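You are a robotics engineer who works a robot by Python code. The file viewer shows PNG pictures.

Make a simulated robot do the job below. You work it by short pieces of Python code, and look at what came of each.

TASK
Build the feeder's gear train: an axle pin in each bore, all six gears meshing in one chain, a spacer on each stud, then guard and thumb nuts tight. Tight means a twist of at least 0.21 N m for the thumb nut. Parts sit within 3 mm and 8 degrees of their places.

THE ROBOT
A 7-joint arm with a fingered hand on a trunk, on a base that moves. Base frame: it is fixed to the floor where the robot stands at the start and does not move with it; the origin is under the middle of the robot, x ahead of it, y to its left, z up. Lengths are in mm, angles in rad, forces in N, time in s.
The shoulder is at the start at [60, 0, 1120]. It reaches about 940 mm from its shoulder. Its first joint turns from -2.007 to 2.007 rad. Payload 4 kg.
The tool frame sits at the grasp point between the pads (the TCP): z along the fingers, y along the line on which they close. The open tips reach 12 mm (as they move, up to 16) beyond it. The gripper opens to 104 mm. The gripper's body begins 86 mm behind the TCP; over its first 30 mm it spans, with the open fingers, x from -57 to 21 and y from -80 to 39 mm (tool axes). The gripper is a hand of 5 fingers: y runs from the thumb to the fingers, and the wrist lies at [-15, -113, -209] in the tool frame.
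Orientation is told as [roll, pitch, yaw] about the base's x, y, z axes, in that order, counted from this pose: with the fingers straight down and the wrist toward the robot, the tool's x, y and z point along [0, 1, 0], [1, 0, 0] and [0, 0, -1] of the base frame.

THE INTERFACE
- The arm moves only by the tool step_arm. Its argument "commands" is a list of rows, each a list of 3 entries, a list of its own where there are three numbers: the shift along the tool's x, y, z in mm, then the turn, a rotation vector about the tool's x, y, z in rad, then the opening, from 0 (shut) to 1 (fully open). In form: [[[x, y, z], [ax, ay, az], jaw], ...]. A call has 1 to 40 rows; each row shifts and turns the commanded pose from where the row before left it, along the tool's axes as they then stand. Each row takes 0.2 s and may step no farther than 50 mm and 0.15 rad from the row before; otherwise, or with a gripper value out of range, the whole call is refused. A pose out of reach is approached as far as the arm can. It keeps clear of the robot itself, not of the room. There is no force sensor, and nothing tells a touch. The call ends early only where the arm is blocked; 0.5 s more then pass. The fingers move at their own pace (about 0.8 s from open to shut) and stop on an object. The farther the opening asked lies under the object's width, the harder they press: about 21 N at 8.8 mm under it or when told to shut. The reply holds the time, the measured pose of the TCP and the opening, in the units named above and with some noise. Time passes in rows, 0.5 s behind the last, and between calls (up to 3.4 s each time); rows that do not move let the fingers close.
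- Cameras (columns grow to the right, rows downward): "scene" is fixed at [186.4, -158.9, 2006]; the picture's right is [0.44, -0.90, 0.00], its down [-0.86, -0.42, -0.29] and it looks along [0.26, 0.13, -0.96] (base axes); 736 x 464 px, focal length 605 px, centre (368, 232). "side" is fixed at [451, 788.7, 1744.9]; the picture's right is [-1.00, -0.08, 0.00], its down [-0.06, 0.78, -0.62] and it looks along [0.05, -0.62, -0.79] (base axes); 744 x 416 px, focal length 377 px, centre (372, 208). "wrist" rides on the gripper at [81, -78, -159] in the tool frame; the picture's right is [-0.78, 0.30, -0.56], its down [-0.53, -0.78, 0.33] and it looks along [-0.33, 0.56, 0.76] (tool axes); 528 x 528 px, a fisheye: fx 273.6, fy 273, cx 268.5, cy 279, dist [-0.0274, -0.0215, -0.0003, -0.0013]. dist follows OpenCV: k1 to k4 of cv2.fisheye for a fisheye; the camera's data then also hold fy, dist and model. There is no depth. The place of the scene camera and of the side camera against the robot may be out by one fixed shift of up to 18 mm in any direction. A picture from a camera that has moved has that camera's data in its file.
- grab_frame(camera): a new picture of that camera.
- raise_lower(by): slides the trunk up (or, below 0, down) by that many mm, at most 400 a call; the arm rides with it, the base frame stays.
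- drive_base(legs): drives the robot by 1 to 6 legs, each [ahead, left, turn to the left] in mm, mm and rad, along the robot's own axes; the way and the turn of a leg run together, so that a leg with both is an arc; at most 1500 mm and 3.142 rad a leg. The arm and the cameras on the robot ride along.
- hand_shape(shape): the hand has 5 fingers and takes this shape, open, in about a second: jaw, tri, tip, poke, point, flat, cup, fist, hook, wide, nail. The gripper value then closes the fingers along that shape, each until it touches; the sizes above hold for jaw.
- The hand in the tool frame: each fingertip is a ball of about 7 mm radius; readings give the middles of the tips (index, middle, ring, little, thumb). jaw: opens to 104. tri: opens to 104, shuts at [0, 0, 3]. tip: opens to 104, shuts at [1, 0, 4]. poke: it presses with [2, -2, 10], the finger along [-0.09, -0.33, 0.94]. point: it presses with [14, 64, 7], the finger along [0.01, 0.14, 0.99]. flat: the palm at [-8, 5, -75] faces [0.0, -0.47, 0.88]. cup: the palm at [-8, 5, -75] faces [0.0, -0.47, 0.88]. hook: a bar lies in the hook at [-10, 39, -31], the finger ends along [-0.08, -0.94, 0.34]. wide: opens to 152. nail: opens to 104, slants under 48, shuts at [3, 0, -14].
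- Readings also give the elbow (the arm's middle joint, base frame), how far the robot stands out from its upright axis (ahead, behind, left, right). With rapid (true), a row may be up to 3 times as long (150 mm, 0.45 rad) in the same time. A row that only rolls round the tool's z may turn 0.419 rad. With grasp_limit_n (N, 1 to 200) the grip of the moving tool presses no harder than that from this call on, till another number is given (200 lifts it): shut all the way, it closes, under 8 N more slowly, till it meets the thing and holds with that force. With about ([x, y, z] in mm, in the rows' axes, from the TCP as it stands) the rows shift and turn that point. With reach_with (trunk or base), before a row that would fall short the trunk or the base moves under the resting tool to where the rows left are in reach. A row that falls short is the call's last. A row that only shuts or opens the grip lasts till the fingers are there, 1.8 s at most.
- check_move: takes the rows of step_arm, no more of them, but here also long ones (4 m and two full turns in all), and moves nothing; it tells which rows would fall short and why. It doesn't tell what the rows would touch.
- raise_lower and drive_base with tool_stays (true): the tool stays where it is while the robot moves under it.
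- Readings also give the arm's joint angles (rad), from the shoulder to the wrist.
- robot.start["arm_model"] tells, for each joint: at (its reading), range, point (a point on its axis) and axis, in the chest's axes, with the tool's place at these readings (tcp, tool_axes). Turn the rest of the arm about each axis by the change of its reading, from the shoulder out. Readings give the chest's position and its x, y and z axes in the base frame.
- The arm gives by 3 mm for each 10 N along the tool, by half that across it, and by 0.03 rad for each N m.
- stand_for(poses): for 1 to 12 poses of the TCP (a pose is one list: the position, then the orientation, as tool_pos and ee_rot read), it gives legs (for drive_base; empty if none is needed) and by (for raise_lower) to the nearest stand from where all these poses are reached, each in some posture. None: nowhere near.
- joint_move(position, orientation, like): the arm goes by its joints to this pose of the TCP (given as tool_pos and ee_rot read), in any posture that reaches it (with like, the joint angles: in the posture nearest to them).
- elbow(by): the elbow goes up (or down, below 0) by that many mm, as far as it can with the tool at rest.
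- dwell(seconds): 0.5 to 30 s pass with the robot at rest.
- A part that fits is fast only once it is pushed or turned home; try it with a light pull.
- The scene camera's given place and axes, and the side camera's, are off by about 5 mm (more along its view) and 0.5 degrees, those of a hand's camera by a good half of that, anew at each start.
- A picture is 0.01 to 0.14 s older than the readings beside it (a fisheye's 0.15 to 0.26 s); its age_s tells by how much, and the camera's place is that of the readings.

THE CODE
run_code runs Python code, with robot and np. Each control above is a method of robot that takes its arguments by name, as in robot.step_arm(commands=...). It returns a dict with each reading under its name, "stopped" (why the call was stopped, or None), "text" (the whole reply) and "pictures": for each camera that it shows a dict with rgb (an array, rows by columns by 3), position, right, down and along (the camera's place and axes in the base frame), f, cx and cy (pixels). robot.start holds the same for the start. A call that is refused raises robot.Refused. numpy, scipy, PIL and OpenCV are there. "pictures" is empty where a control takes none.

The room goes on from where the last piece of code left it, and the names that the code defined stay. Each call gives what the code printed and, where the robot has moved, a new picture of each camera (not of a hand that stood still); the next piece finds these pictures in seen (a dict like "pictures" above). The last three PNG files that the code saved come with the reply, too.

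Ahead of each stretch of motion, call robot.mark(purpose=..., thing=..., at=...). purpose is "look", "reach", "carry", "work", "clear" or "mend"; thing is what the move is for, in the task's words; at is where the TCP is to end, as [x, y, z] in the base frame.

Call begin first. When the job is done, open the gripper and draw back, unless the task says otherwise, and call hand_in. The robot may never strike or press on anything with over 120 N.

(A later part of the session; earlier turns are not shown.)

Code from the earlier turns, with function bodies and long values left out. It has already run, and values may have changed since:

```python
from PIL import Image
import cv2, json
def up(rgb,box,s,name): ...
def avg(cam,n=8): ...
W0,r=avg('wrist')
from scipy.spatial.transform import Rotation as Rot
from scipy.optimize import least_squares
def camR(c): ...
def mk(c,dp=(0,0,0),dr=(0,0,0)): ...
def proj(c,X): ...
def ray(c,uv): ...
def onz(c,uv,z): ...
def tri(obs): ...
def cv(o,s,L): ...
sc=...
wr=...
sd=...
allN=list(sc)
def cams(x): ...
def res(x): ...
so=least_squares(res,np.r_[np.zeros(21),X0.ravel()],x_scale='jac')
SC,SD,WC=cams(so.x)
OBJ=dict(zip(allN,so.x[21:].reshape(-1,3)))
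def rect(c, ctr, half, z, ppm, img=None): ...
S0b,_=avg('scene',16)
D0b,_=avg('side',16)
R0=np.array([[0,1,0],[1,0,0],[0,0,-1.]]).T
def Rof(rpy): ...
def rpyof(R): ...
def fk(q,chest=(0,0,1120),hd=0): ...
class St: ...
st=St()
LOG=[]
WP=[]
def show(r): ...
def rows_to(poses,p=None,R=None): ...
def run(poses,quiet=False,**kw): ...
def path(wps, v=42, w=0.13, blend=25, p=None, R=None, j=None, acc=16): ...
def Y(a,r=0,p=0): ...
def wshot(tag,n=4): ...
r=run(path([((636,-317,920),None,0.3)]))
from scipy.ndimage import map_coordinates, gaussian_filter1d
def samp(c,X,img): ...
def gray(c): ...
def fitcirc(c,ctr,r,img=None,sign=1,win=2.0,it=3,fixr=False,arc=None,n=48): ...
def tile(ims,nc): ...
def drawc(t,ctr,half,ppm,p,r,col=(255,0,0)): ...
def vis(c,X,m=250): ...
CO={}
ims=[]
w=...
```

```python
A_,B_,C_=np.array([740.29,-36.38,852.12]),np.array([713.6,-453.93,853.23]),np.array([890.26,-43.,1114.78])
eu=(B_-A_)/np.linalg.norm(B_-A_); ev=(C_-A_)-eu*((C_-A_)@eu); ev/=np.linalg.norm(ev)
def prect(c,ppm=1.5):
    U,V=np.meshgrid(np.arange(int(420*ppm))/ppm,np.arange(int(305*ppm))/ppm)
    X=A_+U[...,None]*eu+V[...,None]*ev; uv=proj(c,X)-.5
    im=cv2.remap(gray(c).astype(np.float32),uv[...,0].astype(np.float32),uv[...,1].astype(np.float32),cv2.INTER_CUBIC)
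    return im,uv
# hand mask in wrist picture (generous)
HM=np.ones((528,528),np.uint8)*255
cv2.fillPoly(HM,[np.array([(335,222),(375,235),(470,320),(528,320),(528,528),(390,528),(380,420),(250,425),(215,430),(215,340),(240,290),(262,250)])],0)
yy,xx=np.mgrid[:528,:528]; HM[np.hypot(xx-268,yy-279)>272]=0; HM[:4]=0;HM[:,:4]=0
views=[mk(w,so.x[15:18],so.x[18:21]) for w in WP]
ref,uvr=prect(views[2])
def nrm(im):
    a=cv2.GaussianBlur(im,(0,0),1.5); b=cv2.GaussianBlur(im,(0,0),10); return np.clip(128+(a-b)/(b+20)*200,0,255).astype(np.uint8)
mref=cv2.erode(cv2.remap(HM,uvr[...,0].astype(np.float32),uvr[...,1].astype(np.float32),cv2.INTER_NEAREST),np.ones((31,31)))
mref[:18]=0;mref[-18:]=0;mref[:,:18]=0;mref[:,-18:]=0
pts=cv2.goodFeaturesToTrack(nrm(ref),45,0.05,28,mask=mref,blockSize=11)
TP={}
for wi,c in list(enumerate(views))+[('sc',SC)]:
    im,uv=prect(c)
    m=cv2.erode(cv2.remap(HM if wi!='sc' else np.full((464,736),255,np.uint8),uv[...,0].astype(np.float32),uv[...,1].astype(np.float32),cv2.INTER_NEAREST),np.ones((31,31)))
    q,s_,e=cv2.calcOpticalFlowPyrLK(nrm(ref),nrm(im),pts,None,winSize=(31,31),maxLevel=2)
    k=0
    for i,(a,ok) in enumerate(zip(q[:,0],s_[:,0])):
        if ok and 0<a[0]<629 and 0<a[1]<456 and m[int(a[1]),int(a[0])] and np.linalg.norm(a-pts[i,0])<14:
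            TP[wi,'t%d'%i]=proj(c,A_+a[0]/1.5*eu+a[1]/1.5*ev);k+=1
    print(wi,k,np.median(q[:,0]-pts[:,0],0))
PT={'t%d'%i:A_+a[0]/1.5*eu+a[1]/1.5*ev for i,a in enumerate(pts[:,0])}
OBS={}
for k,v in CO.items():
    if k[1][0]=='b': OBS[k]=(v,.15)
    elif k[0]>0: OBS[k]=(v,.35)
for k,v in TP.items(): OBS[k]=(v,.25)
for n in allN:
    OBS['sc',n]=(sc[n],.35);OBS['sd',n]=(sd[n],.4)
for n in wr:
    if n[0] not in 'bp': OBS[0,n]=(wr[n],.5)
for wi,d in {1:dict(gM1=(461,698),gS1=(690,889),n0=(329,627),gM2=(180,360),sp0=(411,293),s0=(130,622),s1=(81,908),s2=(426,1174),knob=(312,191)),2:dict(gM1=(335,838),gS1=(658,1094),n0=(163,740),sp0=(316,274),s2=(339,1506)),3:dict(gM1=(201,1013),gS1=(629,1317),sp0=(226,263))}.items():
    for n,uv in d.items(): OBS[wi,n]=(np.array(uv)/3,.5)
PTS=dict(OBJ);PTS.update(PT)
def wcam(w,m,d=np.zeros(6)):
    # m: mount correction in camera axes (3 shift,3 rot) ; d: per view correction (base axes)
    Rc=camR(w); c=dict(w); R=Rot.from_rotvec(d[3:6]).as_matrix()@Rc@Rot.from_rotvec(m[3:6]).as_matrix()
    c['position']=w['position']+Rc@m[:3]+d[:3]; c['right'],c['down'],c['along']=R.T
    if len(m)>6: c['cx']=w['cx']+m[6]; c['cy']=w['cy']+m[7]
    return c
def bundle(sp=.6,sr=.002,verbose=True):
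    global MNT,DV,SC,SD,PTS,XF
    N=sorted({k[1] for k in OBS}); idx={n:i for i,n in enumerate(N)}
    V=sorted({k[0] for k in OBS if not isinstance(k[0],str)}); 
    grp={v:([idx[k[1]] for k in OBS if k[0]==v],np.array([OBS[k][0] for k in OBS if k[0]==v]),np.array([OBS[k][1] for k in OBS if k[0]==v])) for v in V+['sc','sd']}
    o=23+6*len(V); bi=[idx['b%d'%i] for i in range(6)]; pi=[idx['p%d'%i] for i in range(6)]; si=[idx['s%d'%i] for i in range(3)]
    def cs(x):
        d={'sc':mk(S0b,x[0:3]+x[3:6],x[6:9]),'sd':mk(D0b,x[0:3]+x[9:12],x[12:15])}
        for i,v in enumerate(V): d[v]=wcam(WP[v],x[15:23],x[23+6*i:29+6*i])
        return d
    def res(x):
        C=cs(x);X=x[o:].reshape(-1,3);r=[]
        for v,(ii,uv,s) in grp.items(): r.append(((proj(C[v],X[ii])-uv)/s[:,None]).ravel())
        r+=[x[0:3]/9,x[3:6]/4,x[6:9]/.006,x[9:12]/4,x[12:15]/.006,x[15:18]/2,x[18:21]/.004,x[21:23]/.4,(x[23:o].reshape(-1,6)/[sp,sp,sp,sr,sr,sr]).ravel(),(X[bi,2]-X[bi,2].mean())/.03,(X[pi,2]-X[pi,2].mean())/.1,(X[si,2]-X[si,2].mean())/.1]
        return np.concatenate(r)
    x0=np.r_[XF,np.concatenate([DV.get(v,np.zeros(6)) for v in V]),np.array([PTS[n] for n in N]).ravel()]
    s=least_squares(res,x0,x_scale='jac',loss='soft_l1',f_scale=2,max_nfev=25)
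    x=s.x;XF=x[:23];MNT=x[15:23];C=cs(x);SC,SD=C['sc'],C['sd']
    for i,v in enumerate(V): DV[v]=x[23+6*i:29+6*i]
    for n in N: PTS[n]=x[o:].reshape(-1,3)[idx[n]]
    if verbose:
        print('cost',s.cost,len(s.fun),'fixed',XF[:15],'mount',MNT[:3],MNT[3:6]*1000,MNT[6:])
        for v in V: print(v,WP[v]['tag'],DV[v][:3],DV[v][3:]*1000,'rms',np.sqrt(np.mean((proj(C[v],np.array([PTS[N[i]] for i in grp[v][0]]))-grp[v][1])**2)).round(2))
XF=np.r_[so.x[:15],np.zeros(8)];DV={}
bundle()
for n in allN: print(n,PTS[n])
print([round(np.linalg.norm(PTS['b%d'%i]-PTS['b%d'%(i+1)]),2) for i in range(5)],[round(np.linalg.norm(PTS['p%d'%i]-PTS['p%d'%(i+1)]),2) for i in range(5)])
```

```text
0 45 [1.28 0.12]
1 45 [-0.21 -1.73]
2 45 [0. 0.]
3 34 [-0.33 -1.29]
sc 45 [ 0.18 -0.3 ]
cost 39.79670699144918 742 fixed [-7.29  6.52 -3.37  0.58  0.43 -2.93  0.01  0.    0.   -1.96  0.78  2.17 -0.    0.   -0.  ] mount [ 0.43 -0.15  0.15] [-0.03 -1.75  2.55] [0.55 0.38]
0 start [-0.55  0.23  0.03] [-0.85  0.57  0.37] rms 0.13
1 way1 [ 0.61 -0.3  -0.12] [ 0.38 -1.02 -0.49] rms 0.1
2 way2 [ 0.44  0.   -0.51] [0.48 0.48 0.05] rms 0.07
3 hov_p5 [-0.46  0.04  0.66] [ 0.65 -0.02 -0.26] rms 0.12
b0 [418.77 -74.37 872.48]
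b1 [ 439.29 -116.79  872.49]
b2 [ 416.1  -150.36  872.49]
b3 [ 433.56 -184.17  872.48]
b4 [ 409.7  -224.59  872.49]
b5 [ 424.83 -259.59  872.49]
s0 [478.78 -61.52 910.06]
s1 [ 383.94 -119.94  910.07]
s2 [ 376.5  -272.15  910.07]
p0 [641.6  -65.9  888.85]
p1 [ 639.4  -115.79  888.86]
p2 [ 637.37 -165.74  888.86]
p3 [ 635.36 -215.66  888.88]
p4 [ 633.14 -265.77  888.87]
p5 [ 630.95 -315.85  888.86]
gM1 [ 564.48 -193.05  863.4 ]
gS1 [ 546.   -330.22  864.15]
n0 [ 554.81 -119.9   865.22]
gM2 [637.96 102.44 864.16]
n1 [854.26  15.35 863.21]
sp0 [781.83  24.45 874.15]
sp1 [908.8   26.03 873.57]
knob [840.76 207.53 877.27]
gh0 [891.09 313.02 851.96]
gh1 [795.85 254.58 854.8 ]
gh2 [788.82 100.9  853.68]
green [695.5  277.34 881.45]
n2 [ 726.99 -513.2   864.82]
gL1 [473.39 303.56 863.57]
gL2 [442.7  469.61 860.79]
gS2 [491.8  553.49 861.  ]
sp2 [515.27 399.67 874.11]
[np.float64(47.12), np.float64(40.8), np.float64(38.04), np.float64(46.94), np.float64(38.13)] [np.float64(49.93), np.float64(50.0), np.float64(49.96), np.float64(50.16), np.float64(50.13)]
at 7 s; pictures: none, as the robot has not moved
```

```python
CT=np.array([81.,-78,-159]); RCT=R0.T@camR(W0)
def toolof(w,d=None):
    R=camR(w)@RCT.T; p=w['position']-R@CT
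    if d is not None:
        R=Rot.from_rotvec(d[3:]).as_matrix()@R; p=w['position']+d[:3]-R@CT
    return p,R
def tcam(m=None):
    m=MNT if m is None else m
    c=dict(W0); c['position']=CT.copy(); c['right'],c['down'],c['along']=RCT.T
    return wcam(c,m)
def over(c,box,s,curves,name=None):
    im=np.array(Image.fromarray(c['rgb']).crop(box).resize(((box[2]-box[0])*s,(box[3]-box[1])*s),Image.BICUBIC))
    for uv,col in curves:
        for u in np.atleast_2d(uv): cv2.circle(im,(int((u[0]-box[0])*s),int((u[1]-box[1])*s)),1,col,-1)
    if name: Image.fromarray(im).save(name)
    return im
AN=np.arange(0,6.28,.2)
def ring(X,r,R=np.eye(3)): return np.array(X)+np.stack([r*np.cos(AN),r*np.sin(AN),0*AN],-1)@R.T
def ball(c,X,r):
    d=np.array(X)-c['position'];d/=np.linalg.norm(d);a=np.cross(d,[1,0,0]);a/=np.linalg.norm(a);b=np.cross(d,a)
    return proj(c,np.array(X)+r*(np.outer(np.cos(AN),a)+np.outer(np.sin(AN),b)))
for i,w in enumerate(WP):
    p,R=toolof(w,DV[i]); p2,R2=toolof(w); print(p,rpyof(R)*1000,p2,rpyof(R2)*1000,w['cmd'][0],w['read']['tool_pos'])
w=WP[3]; c=wcam(w,MNT,DV[3]); tc=tcam()
cur=[(ball(tc,t,7),(255,0,0)) for t in np.array(w['read']['fingertips'])[[0,1,4]]]
for n in ['p4','p5']:
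    X=PTS[n]; cur+=[(proj(c,ring(X-[0,0,.7],6)),(0,255,0)),(proj(c,ring(X-[0,0,20],6)),(255,255,0))]
over(c,(160,260,310,390),10,cur,'a.png')
```

```text
[ 299.39 -314.08 1137.85] [-0.85  0.57  0.37] [ 300.  -314.2 1137.8] [0. 0. 0.] [ 300.  -314.4 1137.3] [300.1, -314.6, 1136.8]
[ 449.38 -315.18 1030.45] [-0.99  1.34 -0.2 ] [ 448.65 -314.89 1030.53] [-1.37  2.35  0.29] [ 450. -315. 1030.] [449.4, -314.3, 1030.7]
[ 558.73 -315.47  965.23] [-0.21  4.82  0.72] [ 558.36 -315.56  965.82] [-0.69  4.34  0.67] [ 560. -316.  965.] [558.1, -316.9, 965.8]
[ 634.34 -316.25  919.52] [-0.12  4.56  0.32] [ 634.82 -316.38  918.91] [-0.77  4.58  0.57] [ 636. -317.  920.] [633.9, -316.8, 918.9]
at 7 s; pictures: a.png
```

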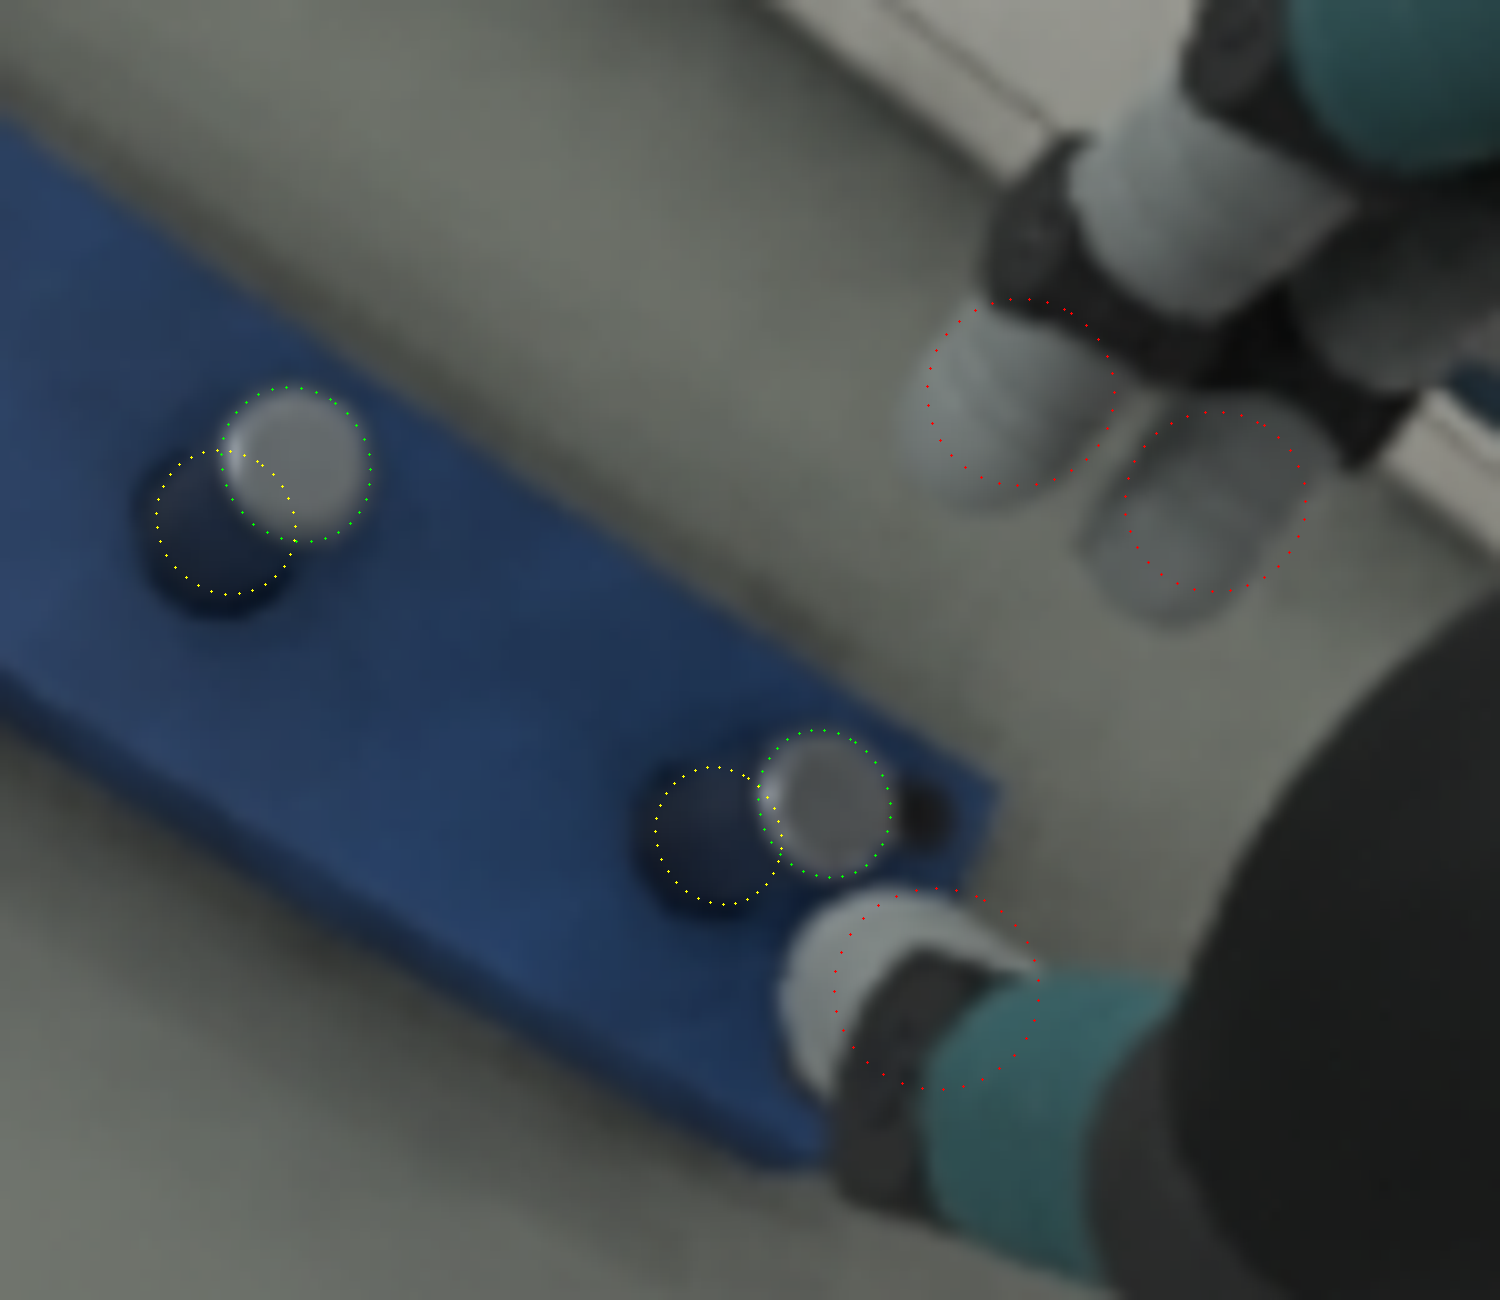

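```python
robot.mark(purpose='reach',thing='axle pin',at=[632,-317,886])
ps=path([((632.2,-317.3,902),None,0.22),((632.2,-317.3,886.5),None,0.2)],v=14,acc=8,blend=6)
r=run(ps)
w=wshot('pre_p5'); a=over(w,(190,270,310,390),7,[])
r=run([(st.p,st.R,0.0)],grasp_limit_n=6)
w=wshot('grip_p5'); b=over(w,(190,270,310,390),7,[])
Image.fromarray(np.hstack([a,b])).save('a.png')
for w in WP[-2:]:
    p,R=toolof(w); print(p,rpyof(R)*1000)
```

```text
t 8.1 pos [629.3, -317.6, 886.6] rot [0.0, 0.001, -0.002] w 18.9 stop None | cmd [ 632.2 -317.3  886.5] [0.0, 0.0, 0.0]
   tips [[8.9, 16.1, 4.5], [-9.1, 17.0, 4.0], [-24.1, -7.0, -54.9], [-37.8, -8.8, -61.1], [-0.4, -17.9, 3.5]] q [0.674, 0.977, 0.073, 1.271, 0.74, 0.471, -1.246] chest [2.2, -0.6, 1120.4]
t 9.4 pos [629.5, -317.8, 886.3] rot [0.0, 0.001, -0.002] w 2.4 stop None | cmd [ 632.2 -317.3  886.5] [0.0, 0.0, 0.0]
   tips [[7.7, 6.3, 4.0], [-8.5, 9.6, 5.2], [-25.2, -7.6, -58.5], [-35.7, -7.6, -65.1], [0.9, -8.9, 2.7]] q [0.674, 0.977, 0.073, 1.271, 0.74, 0.471, -1.246] chest [2.4, -0.7, 1120.4]
[ 630.88 -317.08  886.49] [-0.56  2.   -1.23]
[ 631.14 -317.36  886.26] [-1.05  1.64 -1.21]
at 9 s; pictures: scene, wrist, side, a.png
```

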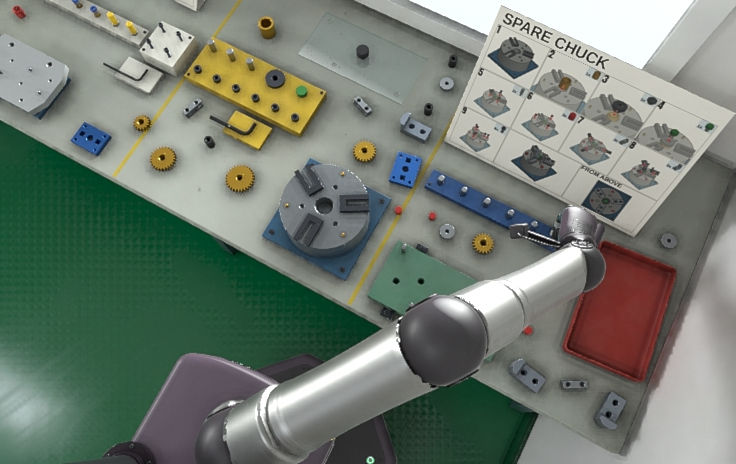

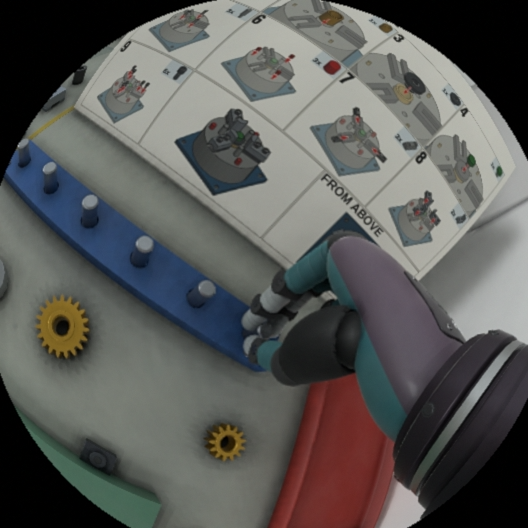

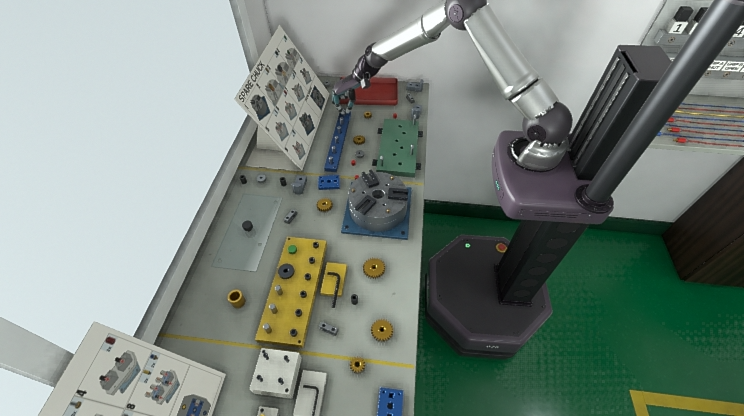

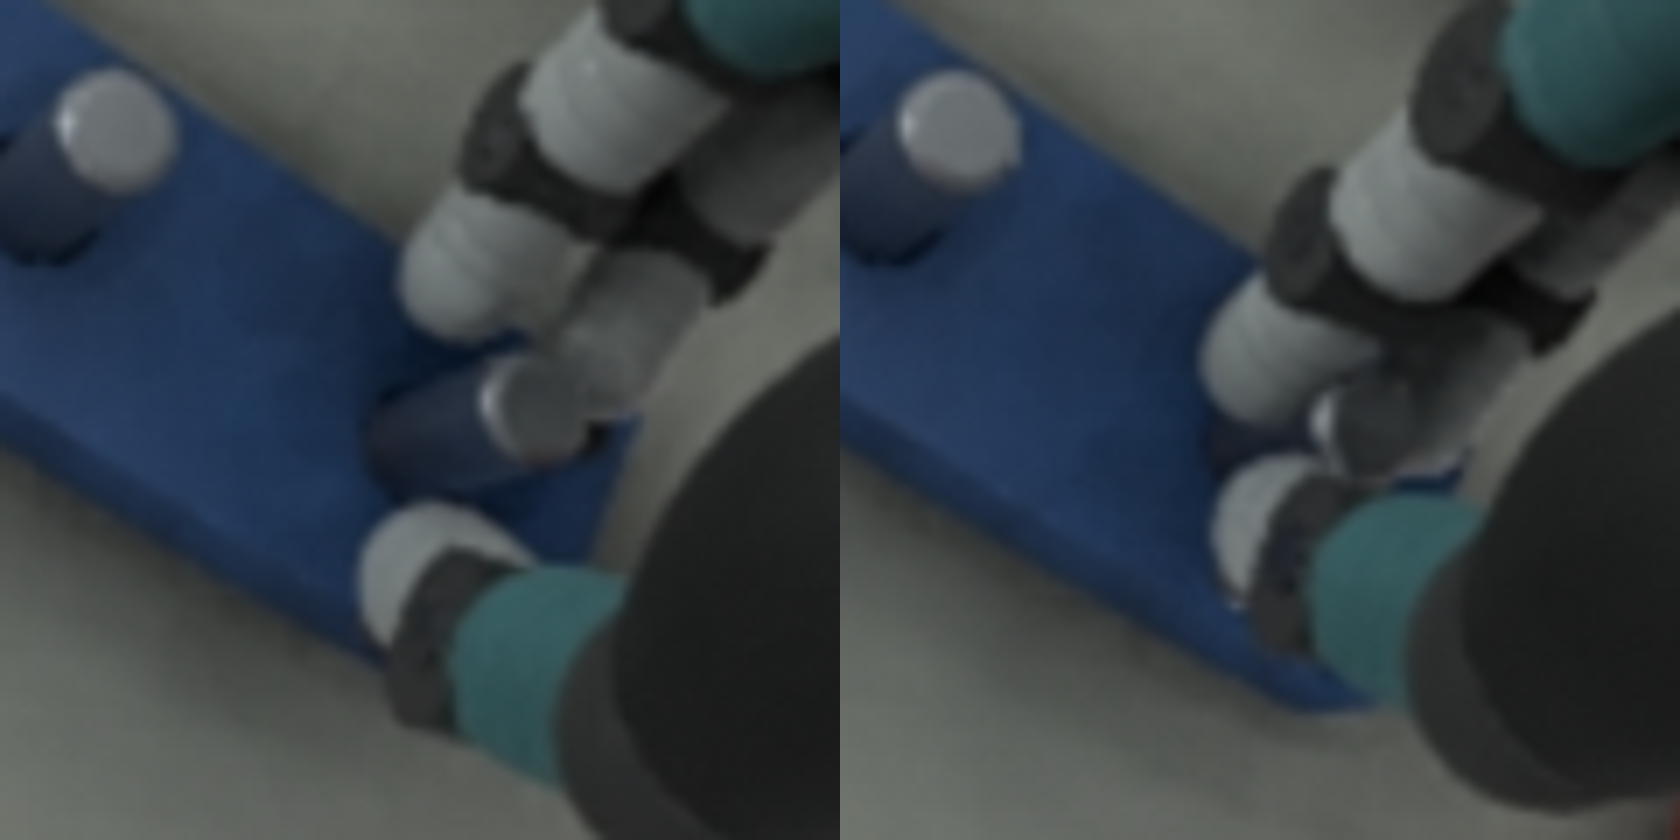

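```python
REFN=nrm(ref)
def poster_obs(wi):
    c=wcam(WP[wi],MNT,DV.get(wi,np.zeros(6))); im,uv=prect(c)
    m=cv2.erode(cv2.remap(HM,uv[...,0].astype(np.float32),uv[...,1].astype(np.float32),cv2.INTER_NEAREST),np.ones((31,31)))
    # initial guess from 3D points
    g=[]
    n_=np.cross(eu,ev)
    for i in range(len(pts)):
        X=PTS['t%d'%i]; d=X-c['position']; X=c['position']+d*((A_-c['position'])@n_)/(d@n_); g.append([(X-A_)@eu*1.5,(X-A_)@ev*1.5])
    g=np.array(g,np.float32)[:,None]
    q,s_,e=cv2.calcOpticalFlowPyrLK(REFN,nrm(im),pts,g.copy(),winSize=(31,31),maxLevel=1,flags=cv2.OPTFLOW_USE_INITIAL_FLOW)
    k=0; md=np.median(q[:,0]-g[:,0],0)
    for i,(a,ok) in enumerate(zip(q[:,0],s_[:,0])):
        if ok and 0<a[0]<629 and 0<a[1]<456 and m[int(a[1]),int(a[0])] and np.linalg.norm(a-g[i,0])<5:
            OBS[wi,'t%d'%i]=(proj(c,A_+a[0]/1.5*eu+a[1]/1.5*ev),.25);k+=1
    return k
def pin_obs(wi,ns):
    c=wcam(WP[wi],MNT,DV.get(wi,np.zeros(6)))
    for n in ns:
        if vis(c,PTS[n]):
            p,rr,e=fitcirc(c,PTS[n],5.8,img=c['f32'][...,0],sign=-1,win=1.5); OBS[wi,n]=(proj(c,p),.35)
for wi in (4,5): print(poster_obs(wi)); pin_obs(wi,['p0','p1','p2','p3','p4'])
bundle()
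ims=[]
for wi in (4,5):
    w=WP[wi];c=wcam(w,MNT,DV[wi]); p,R=toolof(w,DV[wi]); print(p,rpyof(R)*1000)
    X=PTS['p5']; cur=[(proj(c,ring(X-[0,0,.7],6)),(0,255,0)),(proj(c,ring(X-[0,0,20.5],7)),(255,255,0))]
    cur+=[(ball(tcam(),t,7),(255,0,0)) for t in np.array(w['read']['fingertips'])[[0,1,4]]]
    w['rgb']=np.clip(w['f32']*1.6,0,255).astype(np.uint8)
    ims.append(over(w,(230,295,300,365),12,cur))
print(PTS['p5'])
Image.fromarray(np.hstack(ims)).save('a.png')
```

```text
32
32
cost 44.1533229329579 902 fixed [-7.36  6.62 -3.49  0.51  0.68 -2.81  0.01  0.    0.   -1.91  0.56  2.04 -0.    0.   -0.  ] mount [ 0.44 -0.14  0.15] [ 0.03 -1.15  2.39] [0.57 0.39]
0 start [-0.54  0.24  0.02] [-0.84  0.41  0.15] rms 0.13
1 way1 [ 0.63 -0.34 -0.1 ] [ 0.34 -1.27 -0.74] rms 0.11
2 way2 [ 0.48 -0.1  -0.43] [ 0.43  0.19 -0.2 ] rms 0.08
3 hov_p5 [-0.39 -0.1   0.81] [ 0.59 -0.24 -0.5 ] rms 0.11
4 pre_p5 [ 0.03 -0.03 -0.12] [-0.14  0.26  0.22] rms 0.04
5 grip_p5 [-0.14  0.3  -0.06] [0.14 0.56 0.71] rms 0.06
[ 630.89 -317.12  886.36] [-0.7   2.26 -1.01]
[ 630.97 -316.99  886.15] [-0.9   2.2  -0.49]
[ 631.11 -316.12  889.06]
at 9 s; pictures: a.png
```

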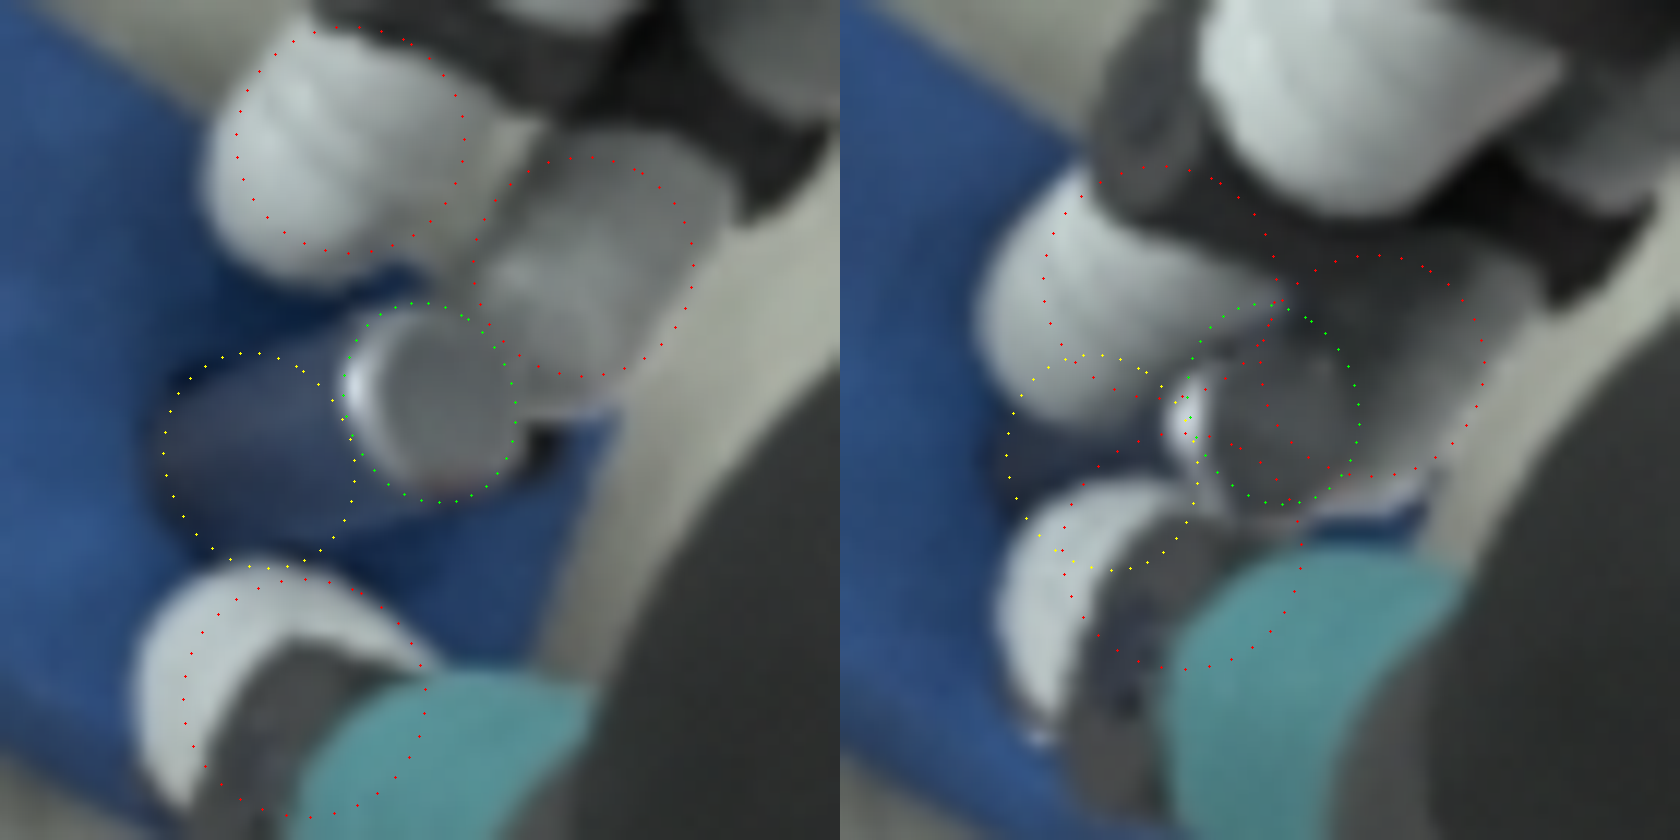

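```python
robot.mark(purpose='mend',thing='axle pin',at=[634,-318.5,886])
p0=st.p.copy(); p1=p0+[1.9,-1.0,-0.7]
r=run([(p0,st.R,0.15),(p1,st.R,0.15)])
w=wshot('pre2_p5')
r=run([(st.p,st.R,0.0)],grasp_limit_n=10)
w=wshot('grip2_p5')
def reg(wi,sp=.6,sr=.002):
    ks=[k for k in OBS if k[0]==wi]; X=np.array([PTS[k[1]] for k in ks]); uv=np.array([OBS[k][0] for k in ks]); s=np.array([OBS[k][1] for k in ks])
    f=lambda d: np.r_[((proj(wcam(WP[wi],MNT,d),X)-uv)/s[:,None]).ravel(),d/[sp,sp,sp,sr,sr,sr]]
    so_=least_squares(f,np.zeros(6),loss='soft_l1',f_scale=2,x_scale=[1,1,1,.003,.003,.003]); DV[wi]=so_.x
    p,R=toolof(WP[wi],DV[wi]); print(wi,WP[wi]['tag'],'n',len(ks),'tool',p,rpyof(R)*1000,'-cmd',p-WP[wi]['cmd'][0],'d',DV[wi][:3],DV[wi][3:]*1000,'rms',np.sqrt(np.mean((so_.fun[:-6]*np.repeat(s,2))**2)).round(2))
    return wcam(WP[wi],MNT,DV[wi])
def bright(w,g=1.6):
    q=dict(w); q['rgb']=np.clip(255*(w['f32']/255*g)**.8,0,255).astype(np.uint8); return q
ims=[]
for wi in (6,7):
    poster_obs(wi); pin_obs(wi,['p0','p1','p2','p3','p4']); c=reg(wi); w=WP[wi]
    X=PTS['p5']; cur=[(proj(c,ring(X-[0,0,.7],6)),(0,255,0)),(proj(c,ring(X-[0,0,20.5],7)),(255,255,0))]
    cur+=[(ball(tcam(),t,7),(255,0,0)) for t in np.array(w['read']['fingertips'])[[0,1,4]]]
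    ims.append(over(bright(w,1.3),(230,295,300,365),12,cur))
Image.fromarray(np.hstack(ims)).save('a.png')
```

```text
t 10.8 pos [631.6, -317.8, 885.6] rot [0.0, 0.001, -0.002] w 14.2 stop None | cmd [ 634.1 -318.3  885.8] [0.0, 0.0, 0.0]
   tips [[8.2, 14.6, 4.6], [-9.0, 15.5, 4.1], [-24.6, -6.9, -55.3], [-37.7, -7.8, -61.7], [-0.3, -15.5, 2.9]] q [0.67, 0.984, 0.07, 1.258, 0.738, 0.475, -1.241] chest [2.3, -0.6, 1120.4]
t 12.3 pos [631.5, -317.7, 885.3] rot [0.0, 0.001, -0.002] w 4.3 stop None | cmd [ 634.1 -318.3  885.8] [0.0, 0.0, 0.0]
   tips [[7.2, 7.7, 3.9], [-9.7, 9.1, 3.6], [-24.4, -7.6, -61.1], [-36.9, -8.1, -67.0], [0.4, -8.8, 2.4]] q [0.67, 0.984, 0.07, 1.258, 0.738, 0.475, -1.241] chest [2.3, -0.6, 1120.4]
6 pre2_p5 n 37 tool [ 632.21 -317.84  885.7 ] [-0.54  2.18 -0.31] -cmd [-1.89  0.46 -0.1 ] d [0.28 0.27 0.52] [-0.77  0.06 -0.06] rms 0.07
7 grip2_p5 n 37 tool [ 632.94 -317.98  885.15] [-0.51  2.67 -0.7 ] -cmd [-1.16  0.32 -0.65] d [1.12 0.05 0.32] [-0.81  0.57 -0.08] rms 0.11
at 12 s; pictures: scene, wrist, side, a.png
```

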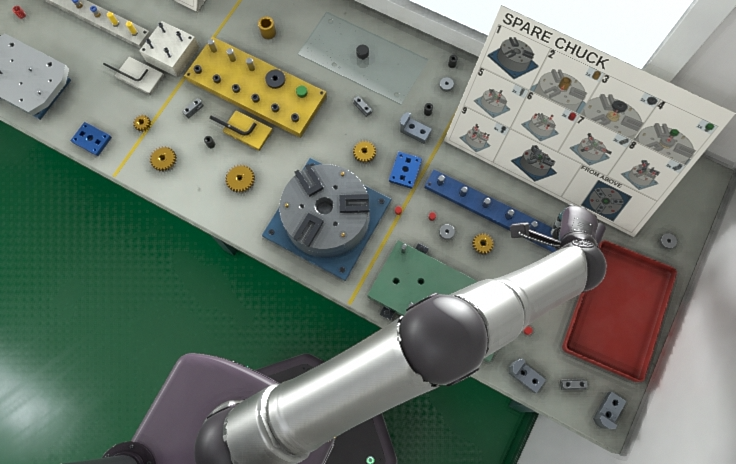

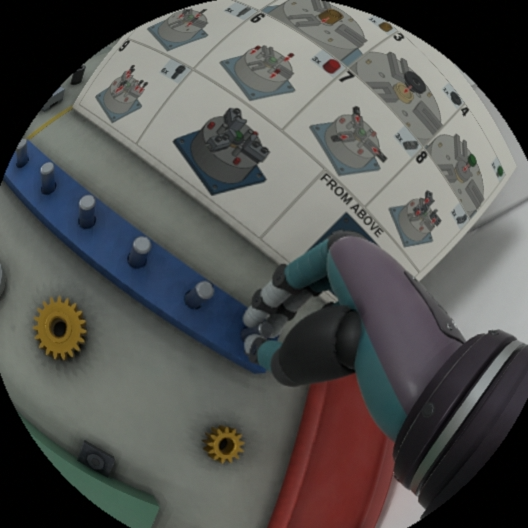

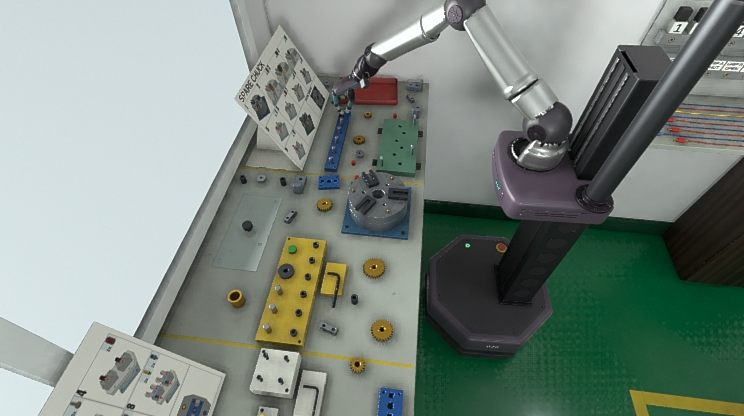

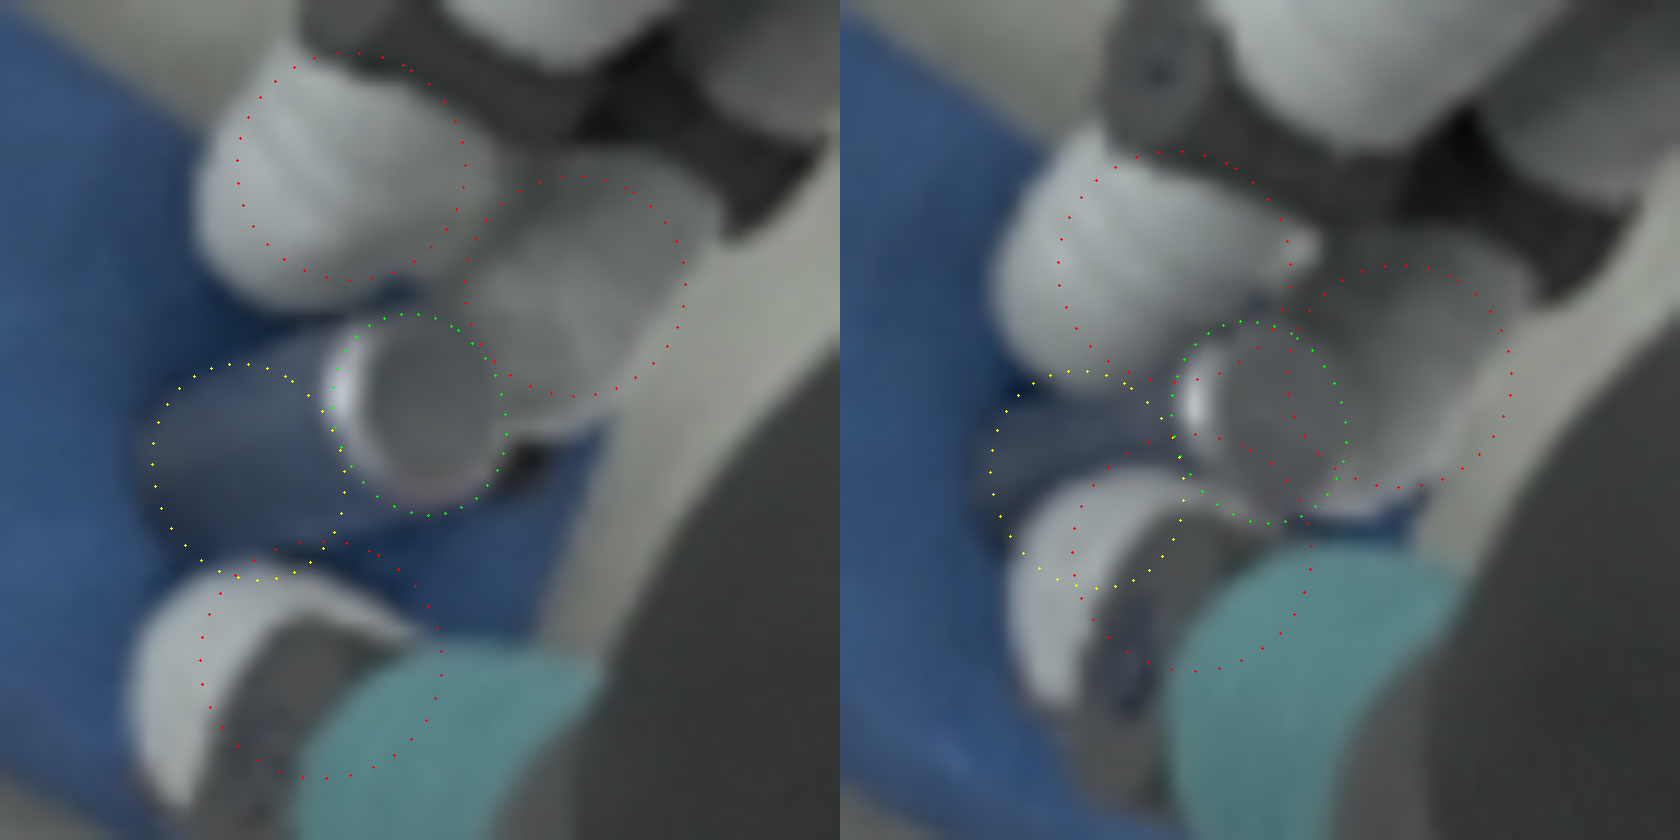

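```python
robot.mark(purpose='carry',thing='axle pin',at=[422,-76,890])
g=st.p.copy()
r=run(path([(g+[0,0,30],None,0)],v=14,acc=7))
w=wshot('lift_p5')
r=run(path([(g+[-30,35,68],None,0),((470,-130,952),None,0),((421.5,-76.5,940),None,0),((421.5,-76.5,920),None,0)],blend=14))
w=wshot('hov_b0')
a=over(bright(WP[-2],1.3),(205,295,295,385),9,[]);b=over(bright(WP[-1],1.3),(205,295,295,385),9,[])
Image.fromarray(np.hstack([a,b])).save('a.png')
Image.fromarray(w['rgb']).resize((1584,1584),Image.BICUBIC).save('b.png')
```

```text
t 13.6 pos [632.2, -318.0, 916.9] rot [0.0, 0.001, -0.002] w 2.8 stop None | cmd [ 634.1 -318.3  915.8] [0.0, 0.0, 0.0]
   tips [[7.2, 7.7, 3.9], [-8.4, 9.4, 4.4], [-24.6, -4.8, -65.4], [-37.1, -5.2, -71.0], [0.4, -8.8, 2.4]] q [0.653, 0.929, 0.04, 1.262, 0.716, 0.524, -1.189] chest [2.2, -0.5, 1120.4]
t 16.4 pos [418.3, -75.8, 920.7] rot [0.0, 0.001, -0.002] w 3.1 stop None | cmd [421.5 -76.5 920. ] [0.0, 0.0, 0.0]
   tips [[8.7, 6.8, 4.3], [-8.4, 9.4, 4.4], [-24.6, -4.8, -65.4], [-37.1, -5.2, -71.0], [0.0, -8.6, 2.2]] q [1.311, 0.63, 1.079, 2.377, 0.922, -0.319, -1.477] chest [0.3, -1.1, 1120.1]
at 16 s; pictures: scene, wrist, side, a.png, b.png
```

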